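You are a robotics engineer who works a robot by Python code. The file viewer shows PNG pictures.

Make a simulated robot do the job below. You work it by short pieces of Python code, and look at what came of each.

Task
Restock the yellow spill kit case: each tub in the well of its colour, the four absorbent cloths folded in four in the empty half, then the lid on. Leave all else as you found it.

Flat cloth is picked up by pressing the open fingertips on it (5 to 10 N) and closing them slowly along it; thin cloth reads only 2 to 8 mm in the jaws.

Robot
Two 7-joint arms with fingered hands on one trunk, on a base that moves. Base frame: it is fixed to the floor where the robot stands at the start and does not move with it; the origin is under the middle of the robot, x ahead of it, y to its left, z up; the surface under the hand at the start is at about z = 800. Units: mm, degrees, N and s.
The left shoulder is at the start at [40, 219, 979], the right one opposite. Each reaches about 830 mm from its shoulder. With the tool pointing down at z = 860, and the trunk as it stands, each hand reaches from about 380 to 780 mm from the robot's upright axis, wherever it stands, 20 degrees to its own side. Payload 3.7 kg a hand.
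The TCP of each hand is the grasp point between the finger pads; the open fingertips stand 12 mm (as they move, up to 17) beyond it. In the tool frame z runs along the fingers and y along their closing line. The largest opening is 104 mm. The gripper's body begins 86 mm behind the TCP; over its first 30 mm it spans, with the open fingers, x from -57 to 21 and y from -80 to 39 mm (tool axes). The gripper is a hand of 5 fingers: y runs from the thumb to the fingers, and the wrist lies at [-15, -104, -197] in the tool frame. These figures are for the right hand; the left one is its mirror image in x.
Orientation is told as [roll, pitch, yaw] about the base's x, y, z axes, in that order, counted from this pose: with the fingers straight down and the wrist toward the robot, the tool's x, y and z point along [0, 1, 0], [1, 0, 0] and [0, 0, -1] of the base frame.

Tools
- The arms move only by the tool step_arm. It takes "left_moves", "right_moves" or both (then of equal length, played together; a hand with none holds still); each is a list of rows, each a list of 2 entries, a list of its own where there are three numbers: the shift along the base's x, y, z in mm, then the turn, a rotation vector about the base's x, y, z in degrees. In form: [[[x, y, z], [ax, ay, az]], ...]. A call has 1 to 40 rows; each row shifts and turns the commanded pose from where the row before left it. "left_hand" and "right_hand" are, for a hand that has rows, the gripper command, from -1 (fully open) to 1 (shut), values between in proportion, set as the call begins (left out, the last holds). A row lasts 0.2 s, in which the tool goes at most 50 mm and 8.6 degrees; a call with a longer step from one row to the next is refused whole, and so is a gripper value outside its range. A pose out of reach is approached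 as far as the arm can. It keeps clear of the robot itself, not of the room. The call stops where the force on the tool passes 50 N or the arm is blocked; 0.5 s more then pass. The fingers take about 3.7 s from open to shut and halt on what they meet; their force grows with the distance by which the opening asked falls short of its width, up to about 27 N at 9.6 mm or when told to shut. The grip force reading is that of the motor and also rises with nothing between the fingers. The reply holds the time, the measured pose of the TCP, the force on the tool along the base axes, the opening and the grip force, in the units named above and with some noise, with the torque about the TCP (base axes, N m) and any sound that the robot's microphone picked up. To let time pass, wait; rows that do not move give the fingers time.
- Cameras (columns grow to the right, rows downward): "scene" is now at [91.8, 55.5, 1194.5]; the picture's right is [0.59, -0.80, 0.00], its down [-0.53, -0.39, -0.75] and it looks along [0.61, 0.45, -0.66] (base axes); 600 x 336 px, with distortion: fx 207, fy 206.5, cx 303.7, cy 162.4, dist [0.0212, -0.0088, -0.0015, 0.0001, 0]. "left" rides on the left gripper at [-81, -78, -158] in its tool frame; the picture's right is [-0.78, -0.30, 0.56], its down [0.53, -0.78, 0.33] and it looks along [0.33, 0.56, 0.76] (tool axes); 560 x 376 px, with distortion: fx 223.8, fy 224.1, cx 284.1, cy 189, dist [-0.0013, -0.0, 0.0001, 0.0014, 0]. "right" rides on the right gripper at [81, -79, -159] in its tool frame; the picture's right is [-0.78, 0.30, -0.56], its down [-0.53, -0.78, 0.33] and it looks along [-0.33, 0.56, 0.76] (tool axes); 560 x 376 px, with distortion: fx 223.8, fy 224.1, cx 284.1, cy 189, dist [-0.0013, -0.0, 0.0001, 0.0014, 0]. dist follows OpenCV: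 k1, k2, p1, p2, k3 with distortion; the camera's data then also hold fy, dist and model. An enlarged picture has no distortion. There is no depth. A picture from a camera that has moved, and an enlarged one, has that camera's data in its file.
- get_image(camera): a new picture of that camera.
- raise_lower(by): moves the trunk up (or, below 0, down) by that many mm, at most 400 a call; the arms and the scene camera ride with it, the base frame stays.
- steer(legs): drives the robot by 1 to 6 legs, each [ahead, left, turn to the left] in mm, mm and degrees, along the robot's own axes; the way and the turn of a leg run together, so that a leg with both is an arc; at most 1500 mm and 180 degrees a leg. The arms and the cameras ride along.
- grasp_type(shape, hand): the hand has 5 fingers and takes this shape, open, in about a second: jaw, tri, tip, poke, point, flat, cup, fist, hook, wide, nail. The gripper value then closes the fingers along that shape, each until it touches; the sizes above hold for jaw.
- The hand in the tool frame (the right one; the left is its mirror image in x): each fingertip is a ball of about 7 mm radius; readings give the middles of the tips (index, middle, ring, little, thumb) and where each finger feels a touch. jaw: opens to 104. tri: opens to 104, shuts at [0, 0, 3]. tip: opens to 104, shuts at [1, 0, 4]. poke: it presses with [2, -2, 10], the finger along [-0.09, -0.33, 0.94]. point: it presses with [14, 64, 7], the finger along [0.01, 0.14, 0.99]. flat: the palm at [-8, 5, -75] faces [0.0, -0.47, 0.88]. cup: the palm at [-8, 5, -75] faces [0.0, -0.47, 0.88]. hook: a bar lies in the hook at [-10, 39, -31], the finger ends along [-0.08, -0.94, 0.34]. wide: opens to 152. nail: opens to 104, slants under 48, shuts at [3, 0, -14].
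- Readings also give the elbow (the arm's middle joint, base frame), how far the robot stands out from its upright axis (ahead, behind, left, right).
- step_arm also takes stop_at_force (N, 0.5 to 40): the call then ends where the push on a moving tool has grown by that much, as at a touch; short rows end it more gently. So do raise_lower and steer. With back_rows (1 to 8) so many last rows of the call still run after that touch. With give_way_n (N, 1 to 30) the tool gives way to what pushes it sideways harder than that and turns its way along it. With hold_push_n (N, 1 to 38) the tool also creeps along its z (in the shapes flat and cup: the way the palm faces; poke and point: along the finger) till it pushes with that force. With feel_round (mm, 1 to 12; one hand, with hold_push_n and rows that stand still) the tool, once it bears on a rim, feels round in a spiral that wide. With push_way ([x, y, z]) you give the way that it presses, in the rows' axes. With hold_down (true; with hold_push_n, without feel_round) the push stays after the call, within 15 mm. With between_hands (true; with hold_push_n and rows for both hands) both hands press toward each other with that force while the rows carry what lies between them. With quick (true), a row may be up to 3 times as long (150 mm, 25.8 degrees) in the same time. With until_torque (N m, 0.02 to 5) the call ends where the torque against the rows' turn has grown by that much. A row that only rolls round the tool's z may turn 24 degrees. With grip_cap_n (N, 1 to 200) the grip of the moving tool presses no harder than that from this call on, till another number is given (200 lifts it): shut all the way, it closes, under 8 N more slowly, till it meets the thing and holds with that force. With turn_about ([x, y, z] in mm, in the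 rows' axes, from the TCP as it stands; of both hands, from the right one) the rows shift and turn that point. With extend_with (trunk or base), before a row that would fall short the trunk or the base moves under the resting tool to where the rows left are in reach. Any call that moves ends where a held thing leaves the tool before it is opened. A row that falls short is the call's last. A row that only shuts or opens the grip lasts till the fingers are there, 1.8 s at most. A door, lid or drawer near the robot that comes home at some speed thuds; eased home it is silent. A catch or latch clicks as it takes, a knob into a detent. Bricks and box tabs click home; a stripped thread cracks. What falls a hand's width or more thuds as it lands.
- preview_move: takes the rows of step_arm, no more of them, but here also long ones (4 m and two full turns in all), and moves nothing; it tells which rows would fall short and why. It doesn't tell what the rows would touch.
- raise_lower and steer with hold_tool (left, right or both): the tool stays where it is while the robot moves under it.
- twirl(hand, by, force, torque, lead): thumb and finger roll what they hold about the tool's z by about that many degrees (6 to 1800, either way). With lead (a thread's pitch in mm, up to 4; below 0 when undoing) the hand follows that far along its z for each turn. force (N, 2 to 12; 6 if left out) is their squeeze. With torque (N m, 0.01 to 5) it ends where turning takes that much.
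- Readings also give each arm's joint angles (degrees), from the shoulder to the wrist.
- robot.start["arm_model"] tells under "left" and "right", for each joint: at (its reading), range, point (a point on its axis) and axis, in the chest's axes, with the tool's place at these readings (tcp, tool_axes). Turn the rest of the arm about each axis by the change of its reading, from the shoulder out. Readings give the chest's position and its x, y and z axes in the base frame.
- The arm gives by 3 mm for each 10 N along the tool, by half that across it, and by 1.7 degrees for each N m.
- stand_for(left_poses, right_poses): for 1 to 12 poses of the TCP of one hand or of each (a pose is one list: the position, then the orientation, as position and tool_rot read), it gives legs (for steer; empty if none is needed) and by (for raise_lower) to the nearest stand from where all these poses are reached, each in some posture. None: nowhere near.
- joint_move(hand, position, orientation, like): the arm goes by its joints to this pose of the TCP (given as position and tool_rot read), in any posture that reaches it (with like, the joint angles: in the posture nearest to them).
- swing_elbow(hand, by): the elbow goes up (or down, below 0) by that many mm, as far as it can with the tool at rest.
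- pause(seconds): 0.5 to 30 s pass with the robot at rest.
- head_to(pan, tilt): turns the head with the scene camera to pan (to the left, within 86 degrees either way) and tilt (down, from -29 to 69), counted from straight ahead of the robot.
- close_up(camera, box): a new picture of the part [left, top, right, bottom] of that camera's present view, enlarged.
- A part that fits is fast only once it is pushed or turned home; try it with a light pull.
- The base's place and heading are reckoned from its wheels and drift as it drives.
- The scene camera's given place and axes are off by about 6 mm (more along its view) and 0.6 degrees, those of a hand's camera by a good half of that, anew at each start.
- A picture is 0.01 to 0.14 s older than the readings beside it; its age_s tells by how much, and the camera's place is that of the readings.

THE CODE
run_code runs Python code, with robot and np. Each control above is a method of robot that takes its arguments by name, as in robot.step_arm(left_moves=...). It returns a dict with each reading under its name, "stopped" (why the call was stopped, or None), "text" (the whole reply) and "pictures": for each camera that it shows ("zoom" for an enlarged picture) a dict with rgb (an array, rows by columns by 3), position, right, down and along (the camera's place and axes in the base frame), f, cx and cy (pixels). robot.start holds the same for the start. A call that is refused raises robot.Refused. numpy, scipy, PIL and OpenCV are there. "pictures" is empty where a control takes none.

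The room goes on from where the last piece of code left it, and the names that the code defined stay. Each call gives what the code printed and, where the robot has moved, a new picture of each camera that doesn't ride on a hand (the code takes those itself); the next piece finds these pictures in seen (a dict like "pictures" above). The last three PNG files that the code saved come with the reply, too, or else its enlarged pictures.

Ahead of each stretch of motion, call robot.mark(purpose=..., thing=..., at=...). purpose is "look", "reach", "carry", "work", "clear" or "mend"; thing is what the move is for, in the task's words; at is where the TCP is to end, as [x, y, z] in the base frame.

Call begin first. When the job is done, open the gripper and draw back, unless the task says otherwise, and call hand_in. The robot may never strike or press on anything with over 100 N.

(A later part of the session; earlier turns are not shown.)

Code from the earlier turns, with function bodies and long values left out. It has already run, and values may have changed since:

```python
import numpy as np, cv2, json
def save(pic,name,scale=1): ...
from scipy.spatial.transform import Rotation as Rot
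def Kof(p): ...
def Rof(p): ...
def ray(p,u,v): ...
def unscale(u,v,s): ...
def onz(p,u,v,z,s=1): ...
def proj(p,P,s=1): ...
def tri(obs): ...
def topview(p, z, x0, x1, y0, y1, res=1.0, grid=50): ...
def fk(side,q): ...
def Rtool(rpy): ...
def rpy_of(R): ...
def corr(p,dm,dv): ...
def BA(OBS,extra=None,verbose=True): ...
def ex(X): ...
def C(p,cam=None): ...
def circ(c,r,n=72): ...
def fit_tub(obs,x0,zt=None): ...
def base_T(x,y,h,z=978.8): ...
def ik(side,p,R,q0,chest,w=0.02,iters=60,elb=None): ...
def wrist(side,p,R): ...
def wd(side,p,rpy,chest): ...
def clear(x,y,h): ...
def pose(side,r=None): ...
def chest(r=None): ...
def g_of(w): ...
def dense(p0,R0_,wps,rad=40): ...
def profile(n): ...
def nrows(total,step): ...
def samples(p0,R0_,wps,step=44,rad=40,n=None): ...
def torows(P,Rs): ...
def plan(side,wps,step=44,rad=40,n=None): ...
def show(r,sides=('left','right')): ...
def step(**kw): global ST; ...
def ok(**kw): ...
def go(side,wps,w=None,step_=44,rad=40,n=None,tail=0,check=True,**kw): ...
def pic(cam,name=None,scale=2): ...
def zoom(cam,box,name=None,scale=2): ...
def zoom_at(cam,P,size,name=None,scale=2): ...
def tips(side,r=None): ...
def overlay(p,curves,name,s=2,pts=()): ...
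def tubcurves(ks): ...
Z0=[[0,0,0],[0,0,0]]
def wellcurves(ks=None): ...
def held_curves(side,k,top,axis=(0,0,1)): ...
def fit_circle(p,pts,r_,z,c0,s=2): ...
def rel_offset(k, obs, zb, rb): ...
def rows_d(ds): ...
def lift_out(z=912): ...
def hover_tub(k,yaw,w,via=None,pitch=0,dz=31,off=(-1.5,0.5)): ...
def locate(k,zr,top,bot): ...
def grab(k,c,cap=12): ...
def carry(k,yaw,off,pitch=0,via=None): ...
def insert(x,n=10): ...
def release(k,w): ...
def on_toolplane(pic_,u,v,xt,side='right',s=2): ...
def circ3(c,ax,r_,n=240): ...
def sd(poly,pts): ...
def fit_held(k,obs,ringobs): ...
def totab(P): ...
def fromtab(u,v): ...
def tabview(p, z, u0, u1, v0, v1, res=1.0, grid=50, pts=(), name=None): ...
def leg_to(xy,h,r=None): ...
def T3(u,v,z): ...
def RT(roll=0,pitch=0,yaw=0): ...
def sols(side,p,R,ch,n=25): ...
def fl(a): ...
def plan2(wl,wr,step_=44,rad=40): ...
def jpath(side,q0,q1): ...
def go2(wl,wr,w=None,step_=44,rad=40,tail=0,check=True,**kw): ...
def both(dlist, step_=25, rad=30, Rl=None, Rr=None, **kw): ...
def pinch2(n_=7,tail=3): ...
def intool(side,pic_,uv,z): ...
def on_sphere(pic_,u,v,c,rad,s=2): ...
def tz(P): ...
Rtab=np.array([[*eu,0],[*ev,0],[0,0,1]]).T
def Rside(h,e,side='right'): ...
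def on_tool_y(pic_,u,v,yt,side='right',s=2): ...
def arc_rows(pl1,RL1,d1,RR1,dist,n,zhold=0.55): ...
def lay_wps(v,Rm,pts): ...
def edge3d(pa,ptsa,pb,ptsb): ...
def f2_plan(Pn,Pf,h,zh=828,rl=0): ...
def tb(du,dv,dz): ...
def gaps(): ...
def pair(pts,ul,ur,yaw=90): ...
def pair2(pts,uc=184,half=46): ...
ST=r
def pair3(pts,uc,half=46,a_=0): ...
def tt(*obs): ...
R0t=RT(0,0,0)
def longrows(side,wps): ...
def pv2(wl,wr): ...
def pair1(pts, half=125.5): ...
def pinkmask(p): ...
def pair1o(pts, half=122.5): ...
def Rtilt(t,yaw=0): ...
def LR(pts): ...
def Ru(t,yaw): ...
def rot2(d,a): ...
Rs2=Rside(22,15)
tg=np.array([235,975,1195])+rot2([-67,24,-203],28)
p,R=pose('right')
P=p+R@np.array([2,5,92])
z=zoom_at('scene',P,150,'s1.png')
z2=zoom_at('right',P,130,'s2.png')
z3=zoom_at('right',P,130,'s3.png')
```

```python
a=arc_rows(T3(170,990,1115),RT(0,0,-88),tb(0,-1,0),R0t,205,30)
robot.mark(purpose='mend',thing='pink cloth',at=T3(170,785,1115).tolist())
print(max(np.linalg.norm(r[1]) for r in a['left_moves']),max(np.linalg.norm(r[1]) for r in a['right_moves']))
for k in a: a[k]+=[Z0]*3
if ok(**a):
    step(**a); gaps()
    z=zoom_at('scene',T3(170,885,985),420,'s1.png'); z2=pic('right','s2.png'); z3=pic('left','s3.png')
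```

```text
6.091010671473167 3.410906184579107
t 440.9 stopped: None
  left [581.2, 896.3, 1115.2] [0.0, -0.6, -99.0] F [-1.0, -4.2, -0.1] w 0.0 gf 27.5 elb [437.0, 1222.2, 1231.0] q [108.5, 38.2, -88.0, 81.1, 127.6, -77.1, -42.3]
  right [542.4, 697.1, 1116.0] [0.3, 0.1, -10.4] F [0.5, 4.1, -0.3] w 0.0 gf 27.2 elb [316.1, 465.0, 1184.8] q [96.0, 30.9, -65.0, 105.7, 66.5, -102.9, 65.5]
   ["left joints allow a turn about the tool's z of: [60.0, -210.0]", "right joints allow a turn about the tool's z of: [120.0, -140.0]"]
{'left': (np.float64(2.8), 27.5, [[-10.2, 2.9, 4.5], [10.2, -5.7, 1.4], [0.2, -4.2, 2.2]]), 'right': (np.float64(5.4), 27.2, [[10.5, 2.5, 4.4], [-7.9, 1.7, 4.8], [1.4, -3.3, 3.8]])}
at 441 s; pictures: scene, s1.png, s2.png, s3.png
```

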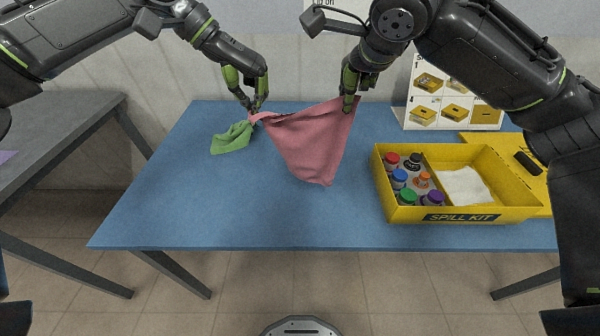

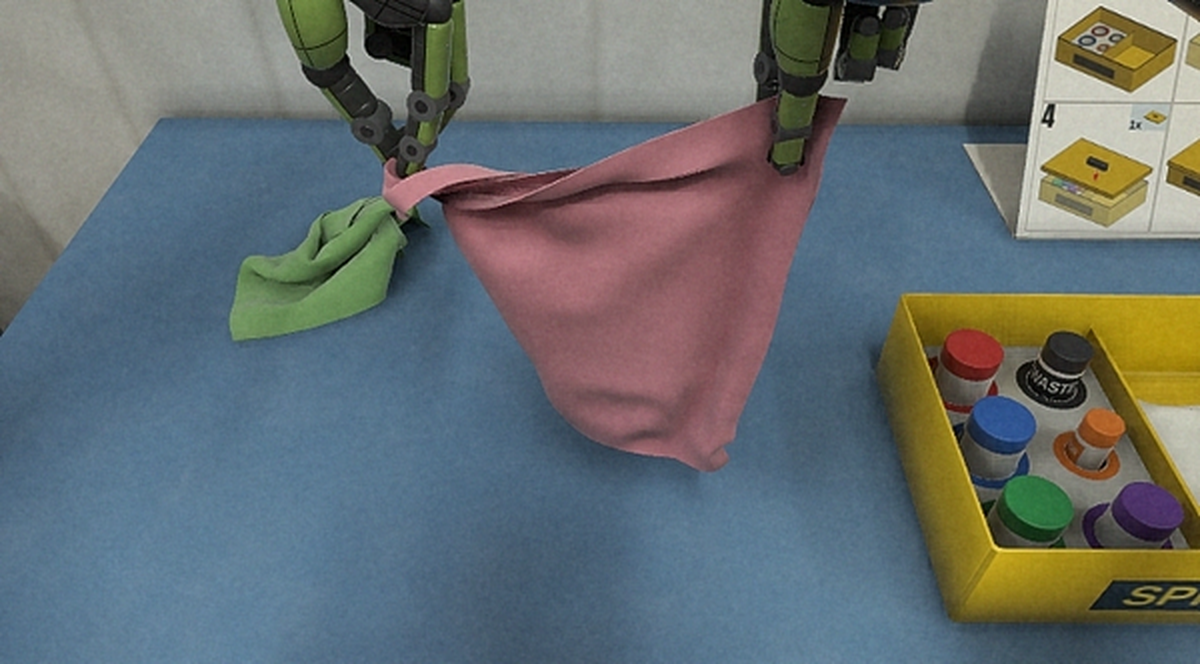

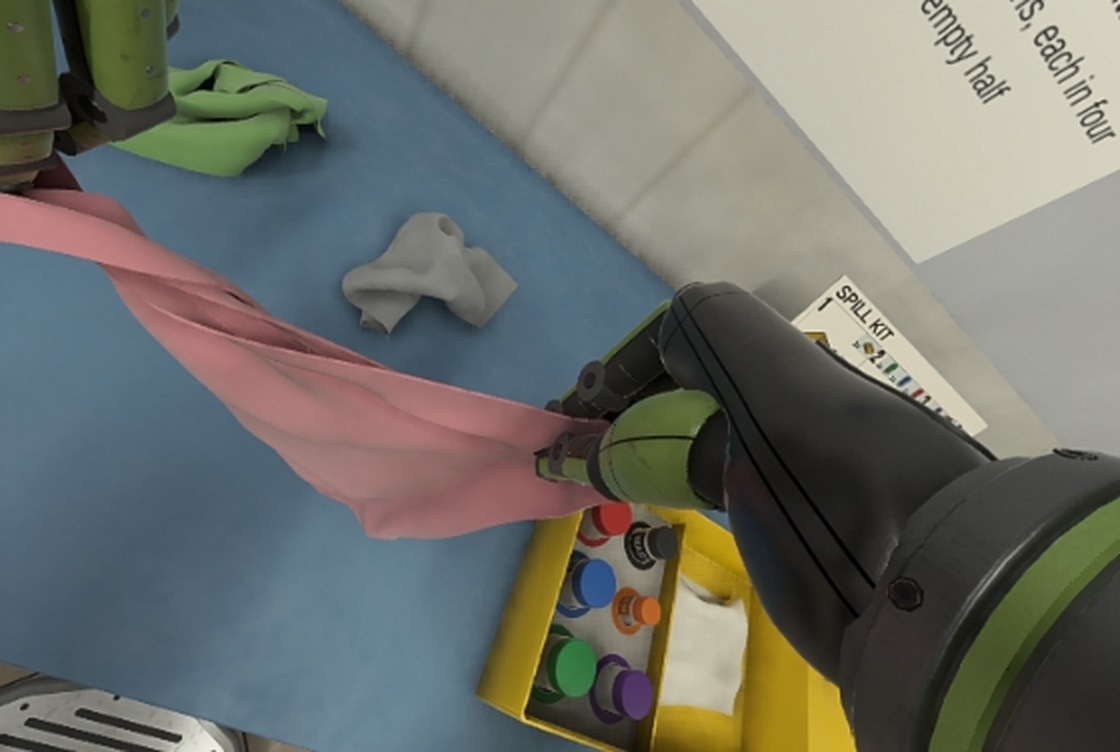

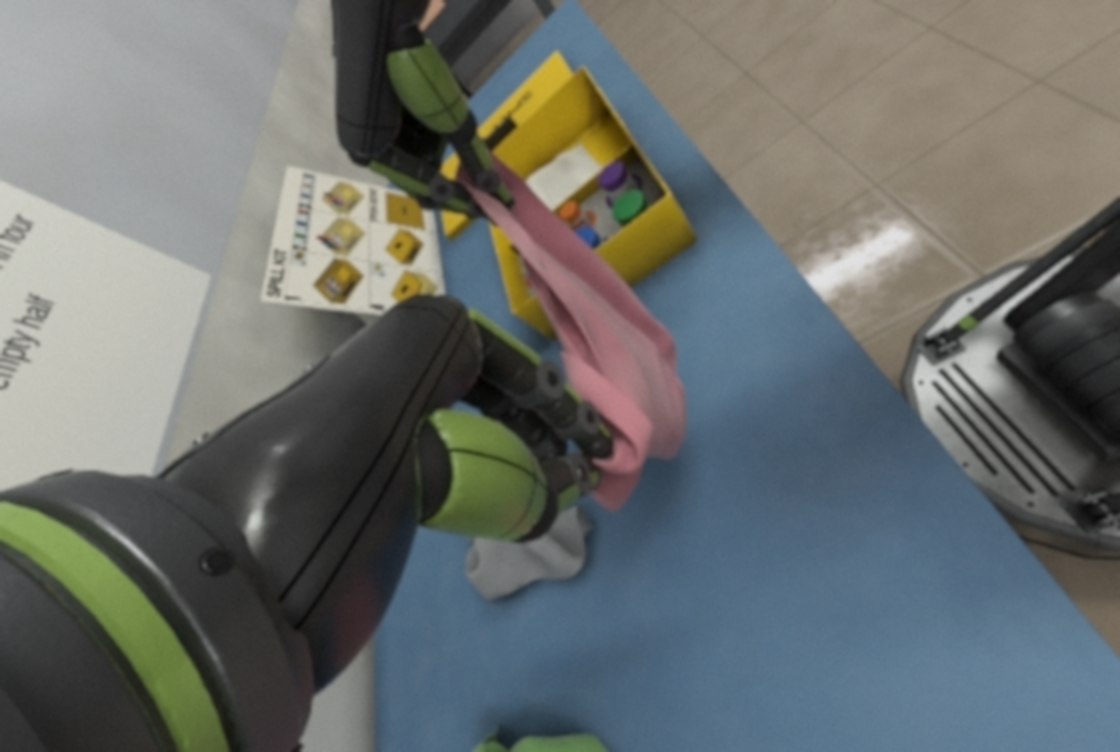

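```python
RLs=Rside(-62,35,'left')
print(np.round(Rtab.T@RLs,2), np.round(Rtab.T@pose('left')[1],2))
def Rv(roll,yaw): return Rtab@Rot.from_euler('x',roll,degrees=True).as_matrix()@Rtab.T@RT(0,0,yaw)
print(np.round(Rtab.T@Rv(-35,-75),2))
wl=[(T3(185,965,1095),Rv(-15,-82)),(T3(200,935,1050),Rv(-35,-75))]
wr=[(T3(185,800,1170),Rv(-5,0)),(T3(205,835,1215),Rv(-12,0))]
print(np.round(Rtab.T@Rv(-12,0),2))
a=plan2(wl,wr,24,30); print(robot.preview_move(**a)['text'][:400])
```

```text
[[-0.3  0.9  0.4]
 [ 0.5  0.5 -0.7]
 [-0.8  0.  -0.6]] [[ 1.  0.  0.]
 [ 0. -1. -0.]
 [-0.  0. -1.]]
[[ 1.   0.3 -0. ]
 [ 0.2 -0.8 -0.6]
 [-0.1  0.6 -0.8]]
[[ 0.   1.   0. ]
 [ 1.  -0.  -0.2]
 [-0.2  0.  -1. ]]
every row is in reach
left fingertips at the last pose, as now bent (base frame): [[589.0, 834.0, 1049.0], [608.0, 842.0, 1045.0], [630.0, 878.0, 1097.0], [642.0, 884.0, 1099.0], [598.0, 841.0, 1045.0]]
right fingertips at the last pose, as now bent (base frame): [[589.0, 745.0, 1209.0], [585.0, 728.0, 1211.0], [578.0, 727.0, 1284.0], [575.0, 717.0, 1291.0], [582.0, 738.0, 1210.0]]
at 441 s; pictures: scene
```

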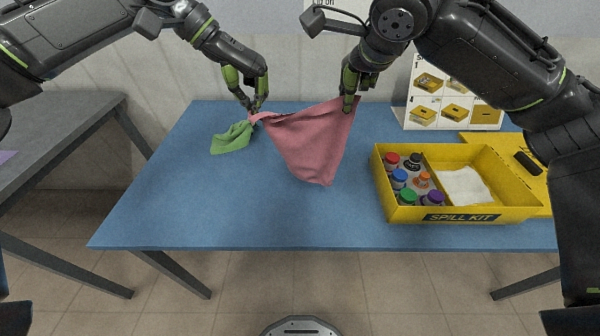

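```python
wr=[(T3(185,800,1170),Rv(-8,0)),(T3(205,835,1215),Rv(-20,0))]
robot.mark(purpose='mend',thing='pink cloth',at=wr[-1][0].tolist())
go2(wl,wr,step_=26,rad=30)
step(left_moves=[Z0]*3,left_hand=g_of(36))
go('left',[(T3(185,985,1065),Rv(-38,-70)),(T3(140,1020,1030),Rside(-58,22,'left'))],step_=36,rad=30,tail=3)
gaps()
z=zoom_at('scene',T3(200,860,1020),400,'s1.png'); z2=pic('right','s2.png'); z3=pic('left','s3.png')
```

```text
t 443.6 stopped: None
  left [599.7, 839.1, 1050.7] [-10.6, -33.3, -82.3] F [-1.7, 0.0, 3.2] w 0.0 gf 27.2 elb [429.9, 1256.0, 1123.0] q [83.0, 45.5, -78.1, 87.9, 139.8, -45.6, -50.2]
  right [586.0, 737.6, 1213.9] [-20.3, 0.0, -11.1] F [-0.3, 1.1, -2.7] w 0.0 gf 26.5 elb [324.0, 583.0, 1322.0] q [123.3, 9.0, -88.9, 73.5, 77.7, -102.9, 51.0]
   ["left joints allow a turn about the tool's z of: [120.0, -40.0]", "right joints allow a turn about the tool's z of: [60.0, -90.0]"]
t 445.9 stopped: None
  left [599.2, 837.3, 1049.3] [-10.5, -33.1, -82.5] F [-1.3, 1.0, 0.3] w 35.9 gf 0.1 elb [431.2, 1254.9, 1123.1] q [83.0, 45.2, -78.3, 87.8, 139.4, -45.6, -50.0]
   ["left joints allow a turn about the tool's z of: [120.0, -40.0]"]
t 451.7 stopped: None
  left [554.9, 933.0, 1030.2] [-67.9, -0.1, 21.3] F [-3.5, -0.2, 0.3] w 35.9 gf 0.1 elb [272.0, 1266.0, 906.9] q [13.5, 37.9, -13.3, 142.0, 21.9, -66.7, 103.5]
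   ["left joints allow a turn about the tool's z of: [350.0, -80.0]"]
{'left': (np.float64(50.8), 0.1, [[-9.3, 24.3, 4.1], [7.6, 24.5, 3.8], [0.3, -26.4, 2.9]]), 'right': (np.float64(4.1), 27.4, [[10.1, 3.5, 4.7], [-7.9, 1.7, 4.8], [0.6, -1.5, 4.0]])}
at 452 s; pictures: scene, s1.png, s2.png, s3.png
```

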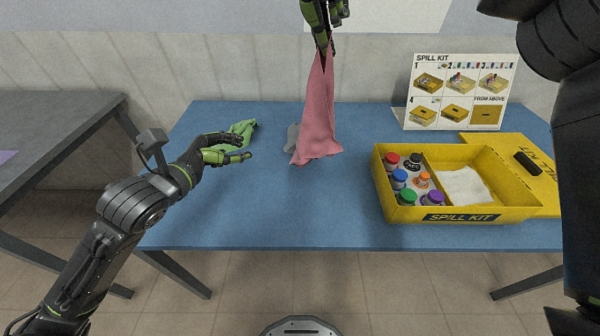

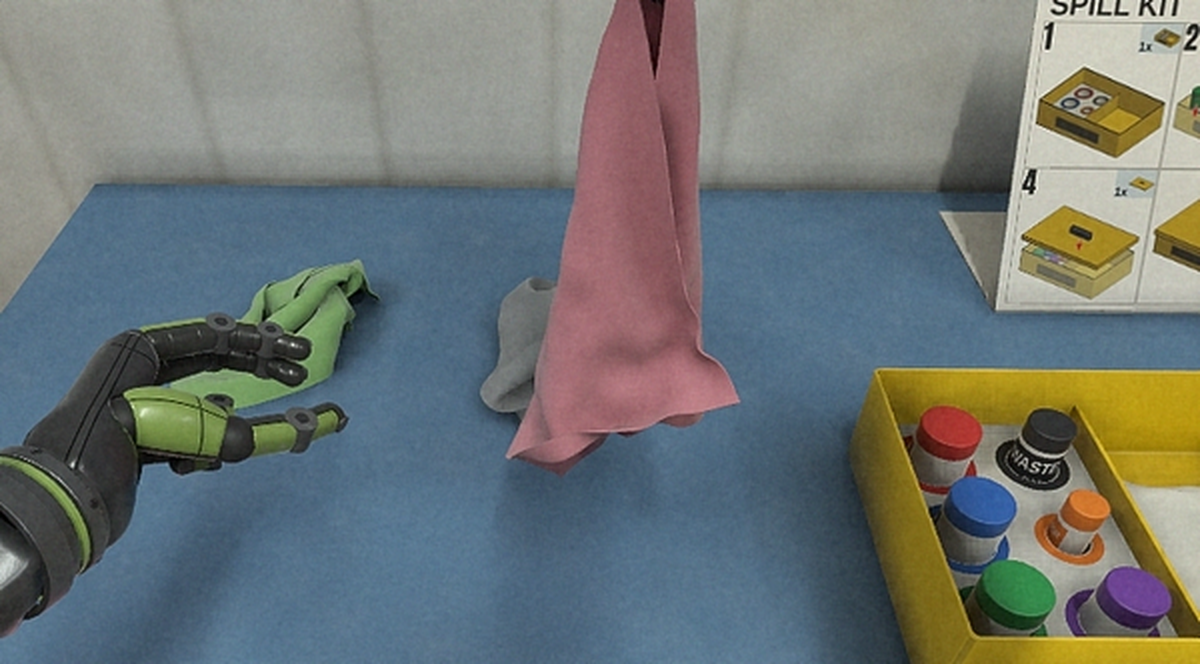

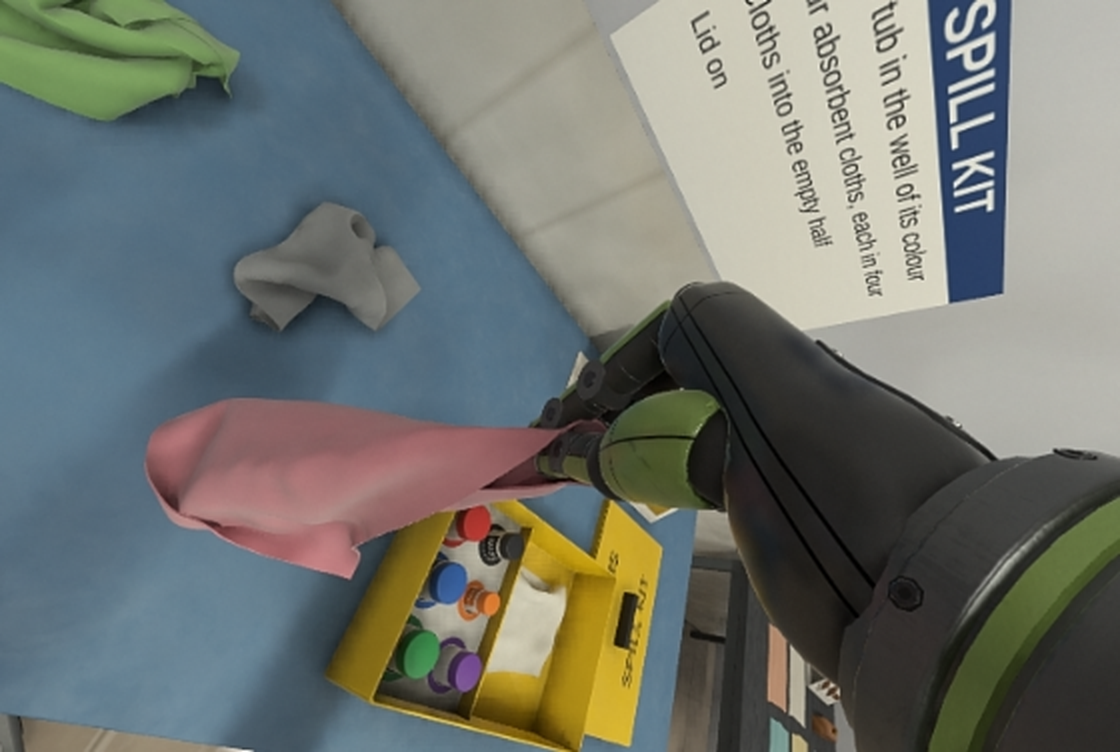

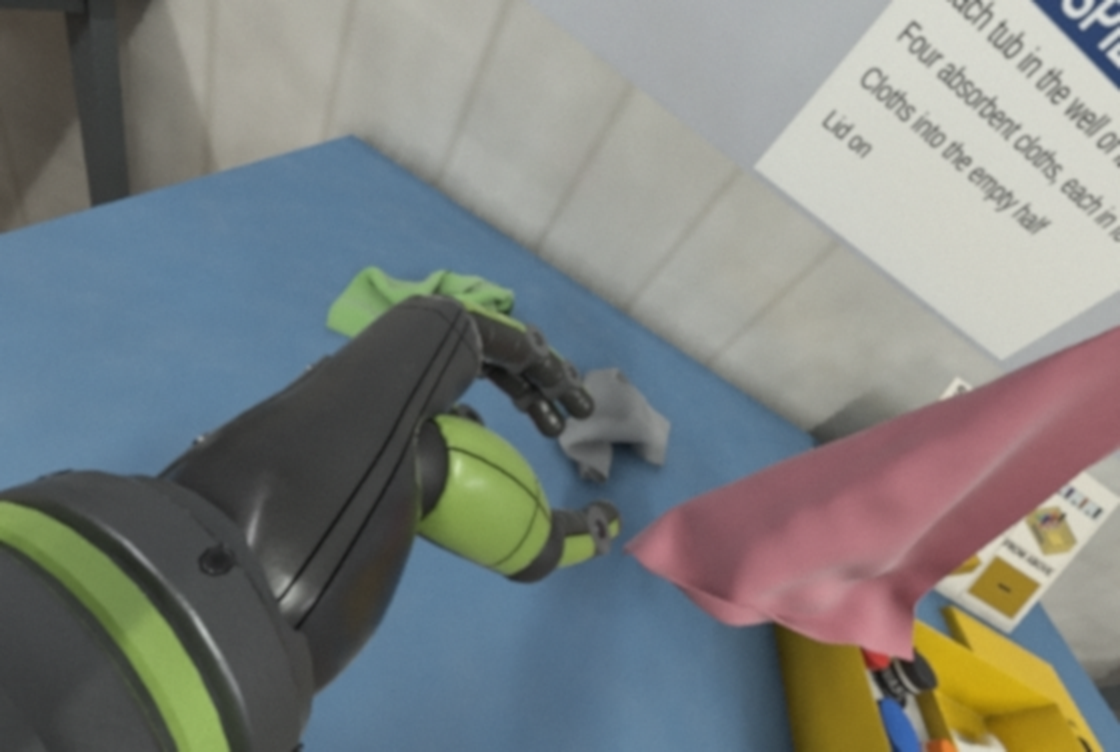

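```python
pr=pose('right')[0]
X=tt((z,738,403),(z2,350,577),(z3,911,657)); print(np.linalg.norm(X-pr))
print(edge3d(z,[(700,345),(685,290),(672,190),(658,90)],z3,[(911,657),(914,605),(950,575),(1000,535),(1060,490),(1120,440)]))
print(edge3d(z,[(710,408),(680,416),(650,424),(610,431)],z3,[(911,657),(860,648),(815,640),(785,622),(740,610),(700,592)]))
print(edge3d(z,[(710,408),(680,416),(650,424),(610,431)],z2,[(350,577),(310,568),(260,553),(215,532),(185,515)]))
```

```text
[ 149.  784. 1011.] [1.3, 0.4, 1.6] in right tool [ 22. -57. 208.]
216.95719552433755
[(array([ 164.,  807., 1039.]), 0.1), (array([ 167.,  818., 1073.]), 0.1), (array([ 176.,  830., 1127.]), 0.1), (array([ 187.,  837., 1162.]), 9.6)]
[(array([ 149.,  799., 1005.]), 0.0), (array([ 146.,  816., 1001.]), 0.0), (array([143., 833., 998.]), 0.0), (array([151., 855., 985.]), 0.0)]
[(array([ 146.,  799., 1008.]), 0.1), (array([ 144.,  816., 1004.]), 0.0), (array([142., 833., 999.]), 0.0), (array([142., 856., 993.]), 0.1)]
at 452 s; pictures: none, as the robot has not moved
```

```python
def Rz(a): return Rot.from_euler('z',a,degrees=True).as_matrix()
off=np.array([152,806,1022])-tz(pr)
for (ur,vr,zr,dy,rl,h,e) in [(200,795,1200,-86,-20,-22,15),(215,795,1195,-86,-10,-22,15),(180,770,1195,-100,-20,-25,15),(180,790,1195,-110,-20,-35,15),(200,760,1195,-100,-10,-25,15)]:
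    tg=np.array([ur,vr,zr])+rot2(off,dy); Rs2=Rside(h,e,'left'); P=T3(*tg); Rr=Rz(dy)@Rv(rl,0)
    print((ur,vr,zr,dy,rl,h,e),tg.round())
    a=dict(right_moves=longrows('right',[(T3(ur,vr,zr),Rr)]*2),left_moves=longrows('left',[(P-Rs2[:,2]*70,Rs2),(P,Rs2)]))
    print('  ',robot.preview_move(**a)['text'].split('\nleft fingertips')[0][:420])
```

```text
(200, 795, 1200, -86, -20, -22, 15) [ 168.  846. 1008.]
   left hand would fall short: row 1 (row 1: joint 4 at its end (1 is at the shoulder); short by 134.0 mm and 32.0 degrees; another posture of the arm reaches the last pose; with extend_with the robot looks for a place from which the rows are in reach)
right hand would fall short: row 1, 2 (row 1: joint 3, 6 at its end (1 is at the shoulder); short by 13.0 mm and 25.0 degrees; no clear posture reaches the last pose from
(215, 795, 1195, -86, -10, -22, 15) [ 183.  846. 1003.]
   right hand would fall short: row 1, 2 (row 1: joint 3, 6 at its end (1 is at the shoulder); short by 5.0 mm and 12.0 degrees; the last pose is in reach with the trunk moved by 50.0 mm; with extend_with the robot looks for a place from which the rows are in reach)
(180, 770, 1195, -100, -20, -25, 15) [ 161.  828. 1003.]
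   left hand would fall short: row 1 (row 1: joint 4 at its end (1 is at the shoulder); short by 148.0 mm and 29.0 degrees; another posture of the arm reaches the last pose; with extend_with the robot looks for a place from which the rows are in reach)
right hand would fall short: row 1, 2 (row 1: joint 3, 6 at its end (1 is at the shoulder); short by 23.0 mm and 33.0 degrees; no clear posture reaches the last pose from
(180, 790, 1195, -110, -20, -35, 15) [ 171.  850. 1003.]
   left hand would fall short: row 1 (row 1: joint 4 at its end (1 is at the shoulder); short by 103.0 mm and 19.0 degrees; another posture of the arm reaches the last pose; with extend_with the robot looks for a place from which the rows are in reach)
right hand would fall short: row 1, 2 (row 1: joint 6 at its end (1 is at the shoulder); short by 24.0 mm and 48.0 degrees; no clear posture reaches the last pose from he
(200, 760, 1195, -100, -10, -25, 15) [ 181.  818. 1003.]
   right hand would fall short: row 1, 2 (row 1: joint 3, 6 at its end (1 is at the shoulder); short by 15.0 mm and 21.0 degrees; no clear posture reaches the last pose from here; it does with the base 100.0 mm ahead and 0.0 to the left; it does with the tool turned by [-5.0, -14.0, 0.0] degrees about the base axes; with extend_with the robot looks for a place from which the rows are in reach)
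at 452 s; pictures: scene
```

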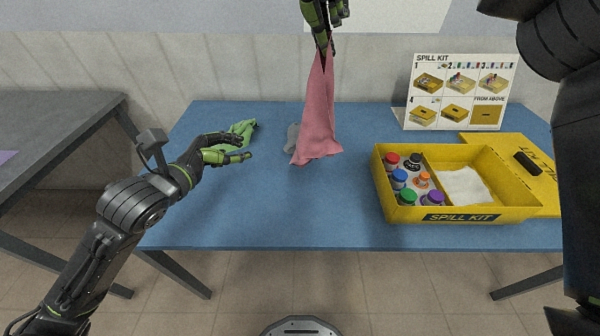

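```python
for (ur,vr,zr,dy,rl,h,e) in [(235,795,1195,-90,5,-24,15),(240,795,1195,-100,15,-28,15),(250,795,1195,-110,25,-35,15)]:
    tg=np.array([ur,vr,zr])+rot2(off,dy); Rs2=Rside(h,e,'left'); P=T3(*tg); Rr=Rz(dy)@Rv(rl,0)
    print((ur,vr,zr,dy,rl,h,e),tg.round())
    a=dict(right_moves=longrows('right',[(T3(ur,vr,zr),Rr)]*2),left_moves=longrows('left',[(P-Rs2[:,2]*70,Rs2),(P,Rs2)]))
    print('  ',robot.preview_move(**a)['text'].split('\nleft fingertips')[0][:420])
```

```text
(235, 795, 1195, -90, 5, -24, 15) [ 206.  849. 1003.]
   every row is in reach
(240, 795, 1195, -100, 15, -28, 15) [ 221.  853. 1003.]
   every row is in reach
(250, 795, 1195, -110, 25, -35, 15) [ 241.  855. 1003.]
   every row is in reach
at 452 s; pictures: scene
```

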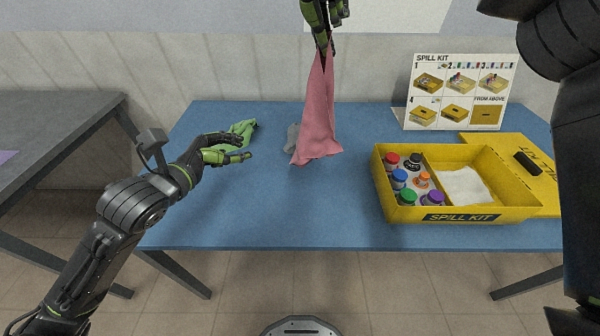

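```python
Rs2=Rside(-28,15,'left'); P=T3(221,853,1006); Rr=Rz(-100)@Rv(12,0)
robot.mark(purpose='mend',thing='pink cloth',at=P.tolist())
go2([(P-Rs2[:,2]*100,Rs2)],[(T3(240,795,1200),Rr)],step_=34,tail=4,grip_cap_n=14)
gaps()
z=zoom_at('scene',T3(220,830,1020),330,'s1.png'); z3=zoom_at('left',P,240,'s3.png'); z2=zoom_at('right',P,260,'s2.png')
```

```text
t 457.2 stopped: None
  left [530.0, 814.3, 1032.4] [-74.8, 0.1, 51.0] F [-4.2, -1.5, 0.1] w 35.9 gf 0.1 elb [292.9, 1061.9, 862.8] q [23.8, 2.0, -54.4, 130.2, -48.0, -96.8, 122.5]
  right [611.7, 690.1, 1199.3] [12.2, -0.4, -110.5] F [-0.4, 0.1, 0.1] w 0.0 gf 13.7 elb [330.0, 694.1, 1331.1] q [128.8, -11.8, -130.9, 35.6, 112.3, -115.4, 129.1]
   ["left joints allow a turn about the tool's z of: [220.0, -20.0]", "right joints allow a turn about the tool's z of: [0.0, -220.0]"]
{'left': (np.float64(50.8), 0.1, [[-9.3, 24.3, 4.1], [7.6, 24.5, 3.8], [0.3, -26.4, 2.9]]), 'right': (np.float64(5.4), 13.7, [[9.4, 4.9, 4.5], [-11.0, 0.3, 5.3], [1.7, -2.8, 3.8]])}
at 458 s; pictures: scene, s1.png, s3.png, s2.png
```

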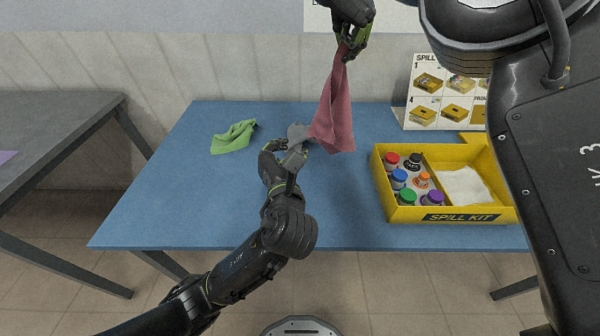

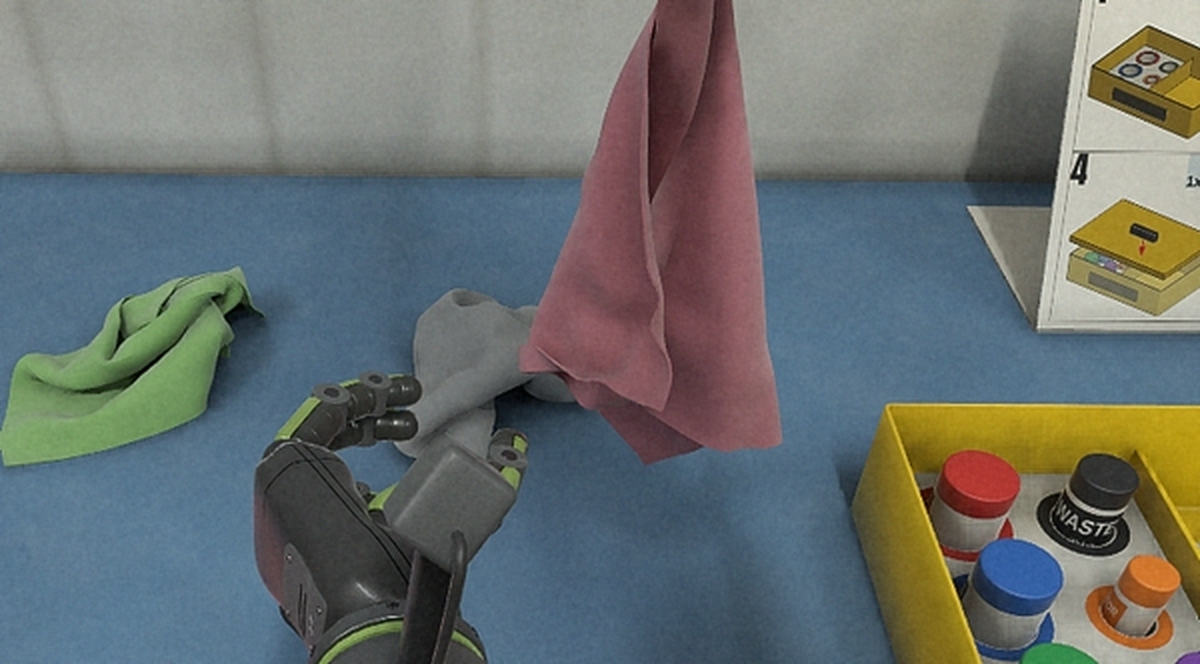

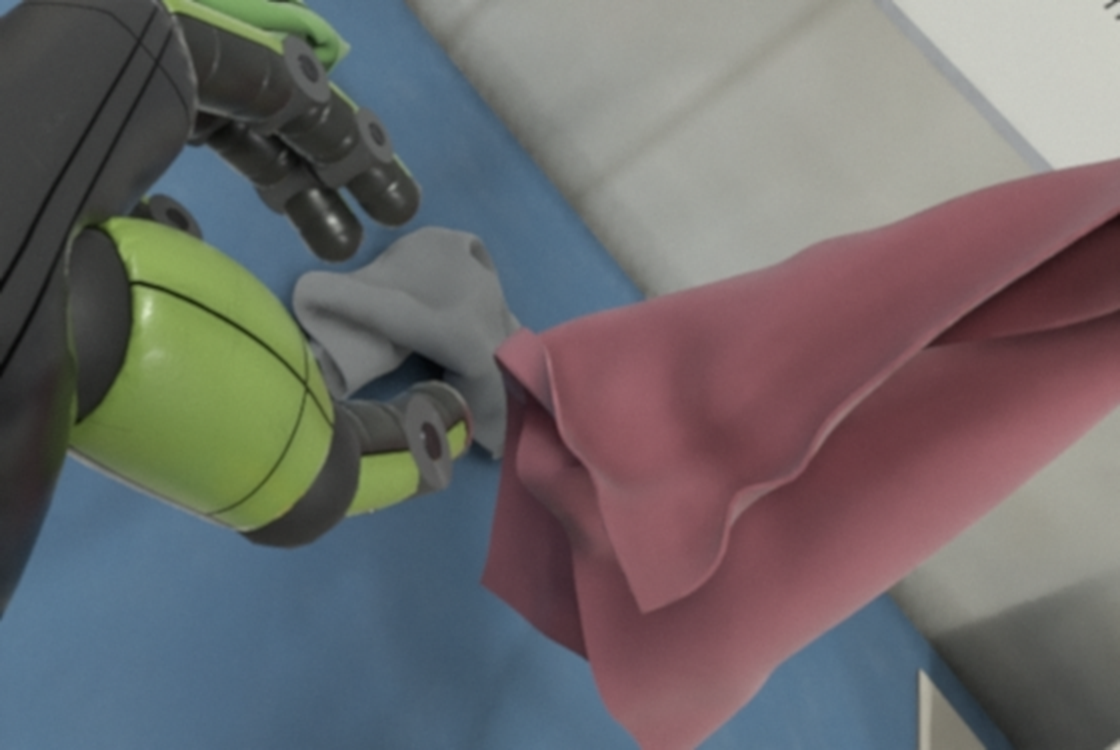

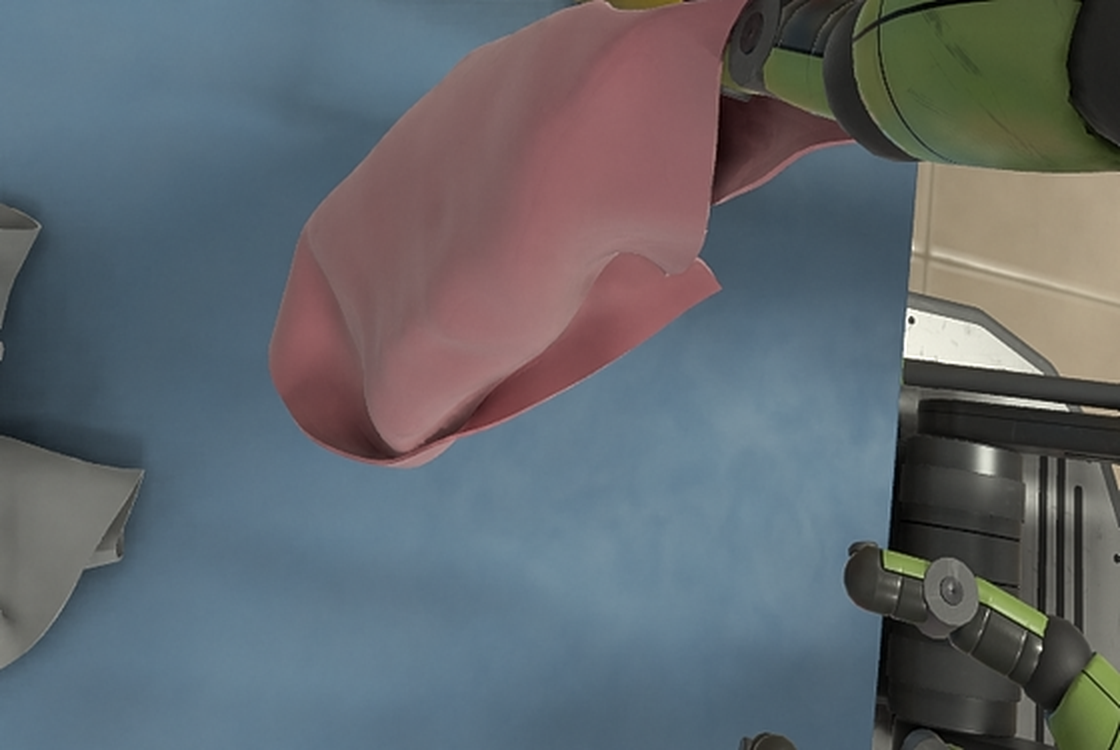

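```python
X=tt((z,661,411),(z3,645,612),(z2,721,288))
print(edge3d(z,[(671,378),(662,330),(661,290),(650,230),(645,150)],z3,[(645,612),(705,580),(725,545),(735,505),(800,470),(830,425),(925,347),(1010,280),(1120,208)]))
print(edge3d(z,[(640,402),(620,396),(600,380),(575,377),(540,350)],z3,[(645,612),(620,555),(597,490),(570,450),(555,400),(547,348)]))
print(edge3d(z,[(640,402),(620,396),(600,380),(575,377)],z2,[(721,288),(660,328),(600,366),(530,402),(455,438)]))
tt((z,780,443),(z3,660,760))
```

```text
[ 180.  800. 1005.] [3.3, 1.1, 2.9] in right tool [-100.    1.  177.]
[(array([ 183.,  800., 1021.]), 0.0), (array([ 207.,  803., 1031.]), 0.1), (array([ 204.,  806., 1055.]), 0.1), (array([ 209.,  814., 1083.]), 0.1), (array([ 212.,  820., 1120.]), 0.1)]
[(array([ 170.,  815., 1017.]), 0.0), (array([ 170.,  825., 1021.]), 0.0), (array([ 204.,  831., 1003.]), 0.0), (array([ 197.,  844., 1010.]), 0.0), (array([ 225.,  859., 1004.]), 0.0)]
[(array([194., 811., 997.]), 0.1), (array([204., 820., 992.]), 0.0), (array([216., 829., 993.]), 0.0), (array([231., 840., 982.]), 0.0)]
[257. 716. 913.] [1.3, 1.3] in right tool [-31.  71. 286.]
at 458 s; pictures: none, as the robot has not moved
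```

```python
qR0=np.array(ST['right_joint angles'],float); qL0=np.array(ST['left_joint angles'],float)
c0,Rc0=chest()
def maxyaw(ur,vr,zr,dz):
    ch=(c0+[0,0,dz],Rc0); q=qR0.copy(); best=None
    for dy in range(-70,-170,-6):
        q,e=ik('right',T3(ur,vr,zr),Rz(dy)@Rv(12,0),q,ch)
        if e>3: break
        best=dy
    return best
def maxh(tg,dz,e_=15):
    ch=(c0+[0,0,dz],Rc0); q=qL0.copy(); best=None
    for h in range(-30,50,5):
        Rm=Rside(h,e_,'left'); P=T3(*tg); good=True
        for d in (50,0):
            q,e=ik('left',P-Rm[:,2]*d,Rm,q,ch)
            if e>3: good=False
        if not good: break
        best=h
    return best,q.round()
off2=np.array([203,815,1013])-np.array([240,795,1199])
for dz in (0,80):
  for ur,vr in [(240,795),(280,795),(240,850),(200,850),(260,740),(200,910),(300,740)]:
    dy=maxyaw(ur,vr,1195,dz)
    if dy is None: print(dz,ur,vr,None); continue
    tg=np.array([ur,vr,1195])+rot2(off2,dy+100); h,q=maxh(tg,dz)
    print(dz,ur,vr,'yaw',dy,'hcloth',40+dy+100,'hleft',h,'mis',None if h is None else 40+dy+100-h,q)
```

```text
0 240 795 yaw -100 hcloth 40 hleft -5 mis 45 [  41.  -21.  -60.   79.  -58. -113.  149.]
0 280 795 yaw -88 hcloth 52 hleft -5 mis 57 [  51.  -21.  -63.   69.  -46. -113.  157.]
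0 240 850 yaw -88 hcloth 52 hleft 0 mis 52 [  34.  -21.  -52.   85.  -70. -110.  143.]
0 200 850 yaw -100 hcloth 40 hleft 0 mis 40 [  27.  -21.  -54.   93.  -77. -110.  138.]
0 260 740 yaw -106 hcloth 34 hleft -10 mis 44 [  54.  -21.  -71.   70.  -37. -113.  161.]
0 200 910 yaw -82 hcloth 58 hleft 10 mis 48 [  26.  -21.  -48.   93.  -83. -113.  137.]
0 300 740 yaw -94 hcloth 46 hleft -10 mis 56 [  65.  -21.  -79.   61.  -19. -111.  170.]
80 240 795 yaw -112 hcloth 28 hleft 0 mis 28 [  39.  -21.  -64.   66.  -54. -113.  165.]
80 280 795 yaw -100 hcloth 40 hleft 0 mis 40 [  48.  -21.  -68.   58.  -42. -111.  170.]
80 240 850 yaw -100 hcloth 40 hleft 10 mis 30 [  33.  -21.  -53.   68.  -67. -113.  161.]
80 200 850 yaw -112 hcloth 28 hleft 10 mis 18 [  25.  -21.  -53.   77.  -76. -113.  156.]
80 260 740 yaw -118 hcloth 22 hleft -10 mis 32 [  48.  -21.  -74.   61.  -38. -108.  170.]
80 200 910 yaw -94 hcloth 46 hleft 15 mis 31 [  20.  -21.  -45.   82.  -84. -110.  153.]
80 300 740 yaw -106 hcloth 34 hleft -10 mis 44 [  51.  -21.  -72.   57.  -36. -102.  170.]
at 458 s; pictures: none, as the robot has not moved
```

```python
print(ST['trunk travel left (down, up)'])
r=robot.raise_lower(by=78,hold_tool='both'); ST=r; show(r); print(r['chest position'],r['trunk travel left (down, up)'])
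for (ur,vr,dy,h) in [(205,850,-110,8),(205,850,-110,2),(215,835,-110,2)]:
    tg=np.array([ur,vr,1195])+rot2(off2,dy+100); Rs2=Rside(h,15,'left'); P=T3(*tg)
    a=dict(right_moves=longrows('right',[(T3(ur,vr,1195),Rz(dy)@Rv(12,0))]*2),left_moves=longrows('left',[(P-Rs2[:,2]*62,Rs2),(P,Rs2)]))
    print((ur,vr,dy,h),tg.round(),robot.preview_move(**a)['text'].split('\nleft fingertips')[0][:420])
```

```text
[-385.0, 87.0]
t 459.3 stopped: None
  left [529.9, 814.1, 1031.9] [-74.9, 0.0, 51.0] F [-4.1, -1.4, 0.5] w 35.9 gf 0.0 elb [261.9, 1106.0, 926.0] q [16.4, 8.9, -58.2, 123.7, -52.2, -87.9, 136.5]
  right [611.3, 690.5, 1198.7] [12.2, -0.5, -110.6] F [-0.3, 0.2, 0.2] w 0.0 gf 14.1 elb [334.0, 671.0, 1404.2] q [127.2, -7.9, -132.5, 52.4, 115.3, -106.1, 142.1]
[78.3, 887.3, 1225.6] [-463.0, 9.0]
(205, 850, -110, 8) [ 172.  876. 1009.] left hand would fall short: row 1, 2 (row 1: the arm would meet the robot's body; short by 14.0 mm and 13.0 degrees; the last pose is in reach with the trunk moved by -150.0 mm; with extend_with the robot looks for a place from which the rows are in reach)
(205, 850, -110, 2) [ 172.  876. 1009.] left hand would fall short: row 1, 2 (row 1: the arm would meet the robot's body; short by 8.0 mm and 7.0 degrees; another posture of the arm reaches the last pose; with extend_with the robot looks for a place from which the rows are in reach)
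(215, 835, -110, 2) [ 182.  861. 1009.] left hand would fall short: row 1, 2 (row 1: the arm would meet the robot's body; short by 14.0 mm and 10.0 degrees; the last pose is in reach with the trunk moved by -200.0 mm; with extend_with the robot looks for a place from which the rows are in reach)
at 459 s; pictures: scene
```

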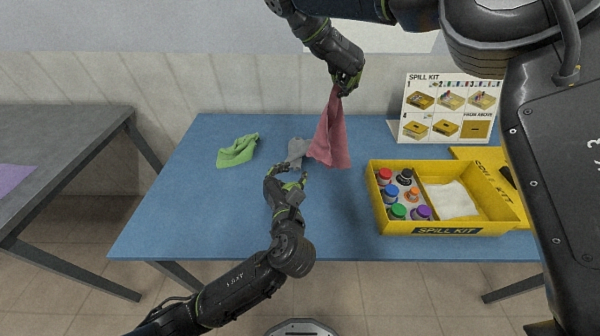

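```python
def tryc(ur,vr,dy,h,e,rl=12,pt=0,zr=1190):
    tg=np.array([ur,vr,zr])+rot2(off2,dy+100); Rs2=Rside(h,e,'left'); P=T3(*tg)
    Rr=Rz(dy)@Rtab@Rot.from_euler('y',pt,degrees=True).as_matrix()@Rtab.T@Rv(rl,0)
    a=dict(right_moves=longrows('right',[(T3(ur,vr,zr),Rr)]*2),left_moves=longrows('left',[(P-Rs2[:,2]*60,Rs2),(P,Rs2)]))
    t=robot.preview_move(**a)['text'].split('\nleft fingertips')[0]
    print((ur,vr,dy,h,e,rl,pt),tg.round(),'mis',40+dy+100-h,' | '.join(l[:150] for l in t.split('\n')))
for c in [(215,800,-120,-12,15),(215,800,-120,-8,30),(200,820,-120,-8,25),(230,760,-124,-16,25),(215,820,-130,-10,25,12,12),(215,850,-124,-6,25,12,15)]: tryc(*c)
```

```text
(215, 800, -120, -12, 15, 12, 0) [ 187.  831. 1004.] mis 32 every row is in reach
(215, 800, -120, -8, 30, 12, 0) [ 187.  831. 1004.] mis 28 left hand would fall short: row 1, 2 (row 1: the arm would meet the robot's body; short by 18.0 mm and 8.0 degrees; the last pose is in reach with the
(200, 820, -120, -8, 25, 12, 0) [ 172.  851. 1004.] mis 28 left hand would fall short: row 1 (row 1: the arm would meet the robot's body; short by 10.0 mm and 5.0 degrees; the last pose is in reach with the tr
(230, 760, -124, -16, 25, 12, 0) [ 204.  793. 1004.] mis 32 every row is in reach
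(215, 820, -130, -10, 25, 12, 12) [ 193.  856. 1004.] mis 20 every row is in reach
(215, 850, -124, -6, 25, 12, 15) [ 189.  883. 1004.] mis 22 every row is in reach
at 459 s; pictures: scene
```

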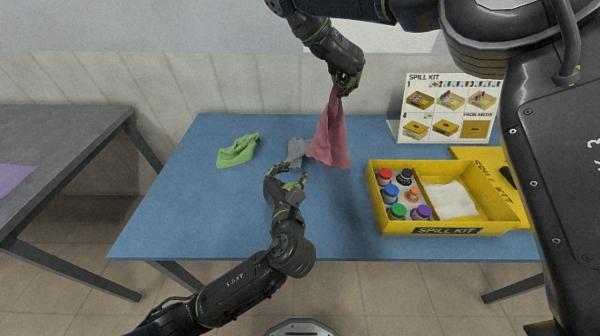

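```python
dy=-131; tg=np.array([218,820,1192])+rot2(off2,dy+100); Rs2=Rside(-11,20,'left'); P=T3(*tg)
Rr=Rz(dy)@Rtab@Rot.from_euler('y',12,degrees=True).as_matrix()@Rtab.T@Rv(12,0)
robot.mark(purpose='mend',thing='pink cloth',at=P.tolist())
go2([(P-Rs2[:,2]*78,Rs2)],[(T3(218,820,1192),Rr)],step_=24,tail=4)
gaps()
z=zoom_at('scene',P,240,'s1.png'); z3=zoom_at('left',P,220,'s3.png'); z2=zoom_at('right',P,240,'s2.png')
```

```text
t 462.3 stopped: None
  left [513.9, 787.6, 1033.0] [-70.0, -0.2, 68.2] F [-3.8, -1.7, -0.1] w 35.9 gf 0.1 elb [287.0, 1019.1, 945.0] q [25.3, -5.5, -66.2, 109.4, -60.3, -112.4, 138.4]
  right [595.6, 720.8, 1192.6] [12.0, 12.1, -141.9] F [-0.3, 0.1, 0.0] w 0.0 gf 13.7 elb [345.1, 673.0, 1386.9] q [123.5, -8.5, -127.9, 43.7, 127.9, -112.8, 172.9]
   ["left joints allow a turn about the tool's z of: [250.0, 0.0]", "right joints allow a turn about the tool's z of: [0.0, -170.0]"]
{'left': (np.float64(50.8), 0.1, [[-9.3, 24.3, 4.1], [7.6, 24.5, 3.8], [0.3, -26.4, 2.9]]), 'right': (np.float64(5.0), 13.7, [[9.4, 4.9, 4.5], [-10.8, -0.6, 4.6], [1.7, -2.8, 3.8]])}
at 462 s; pictures: scene, s1.png, s3.png, s2.png
```

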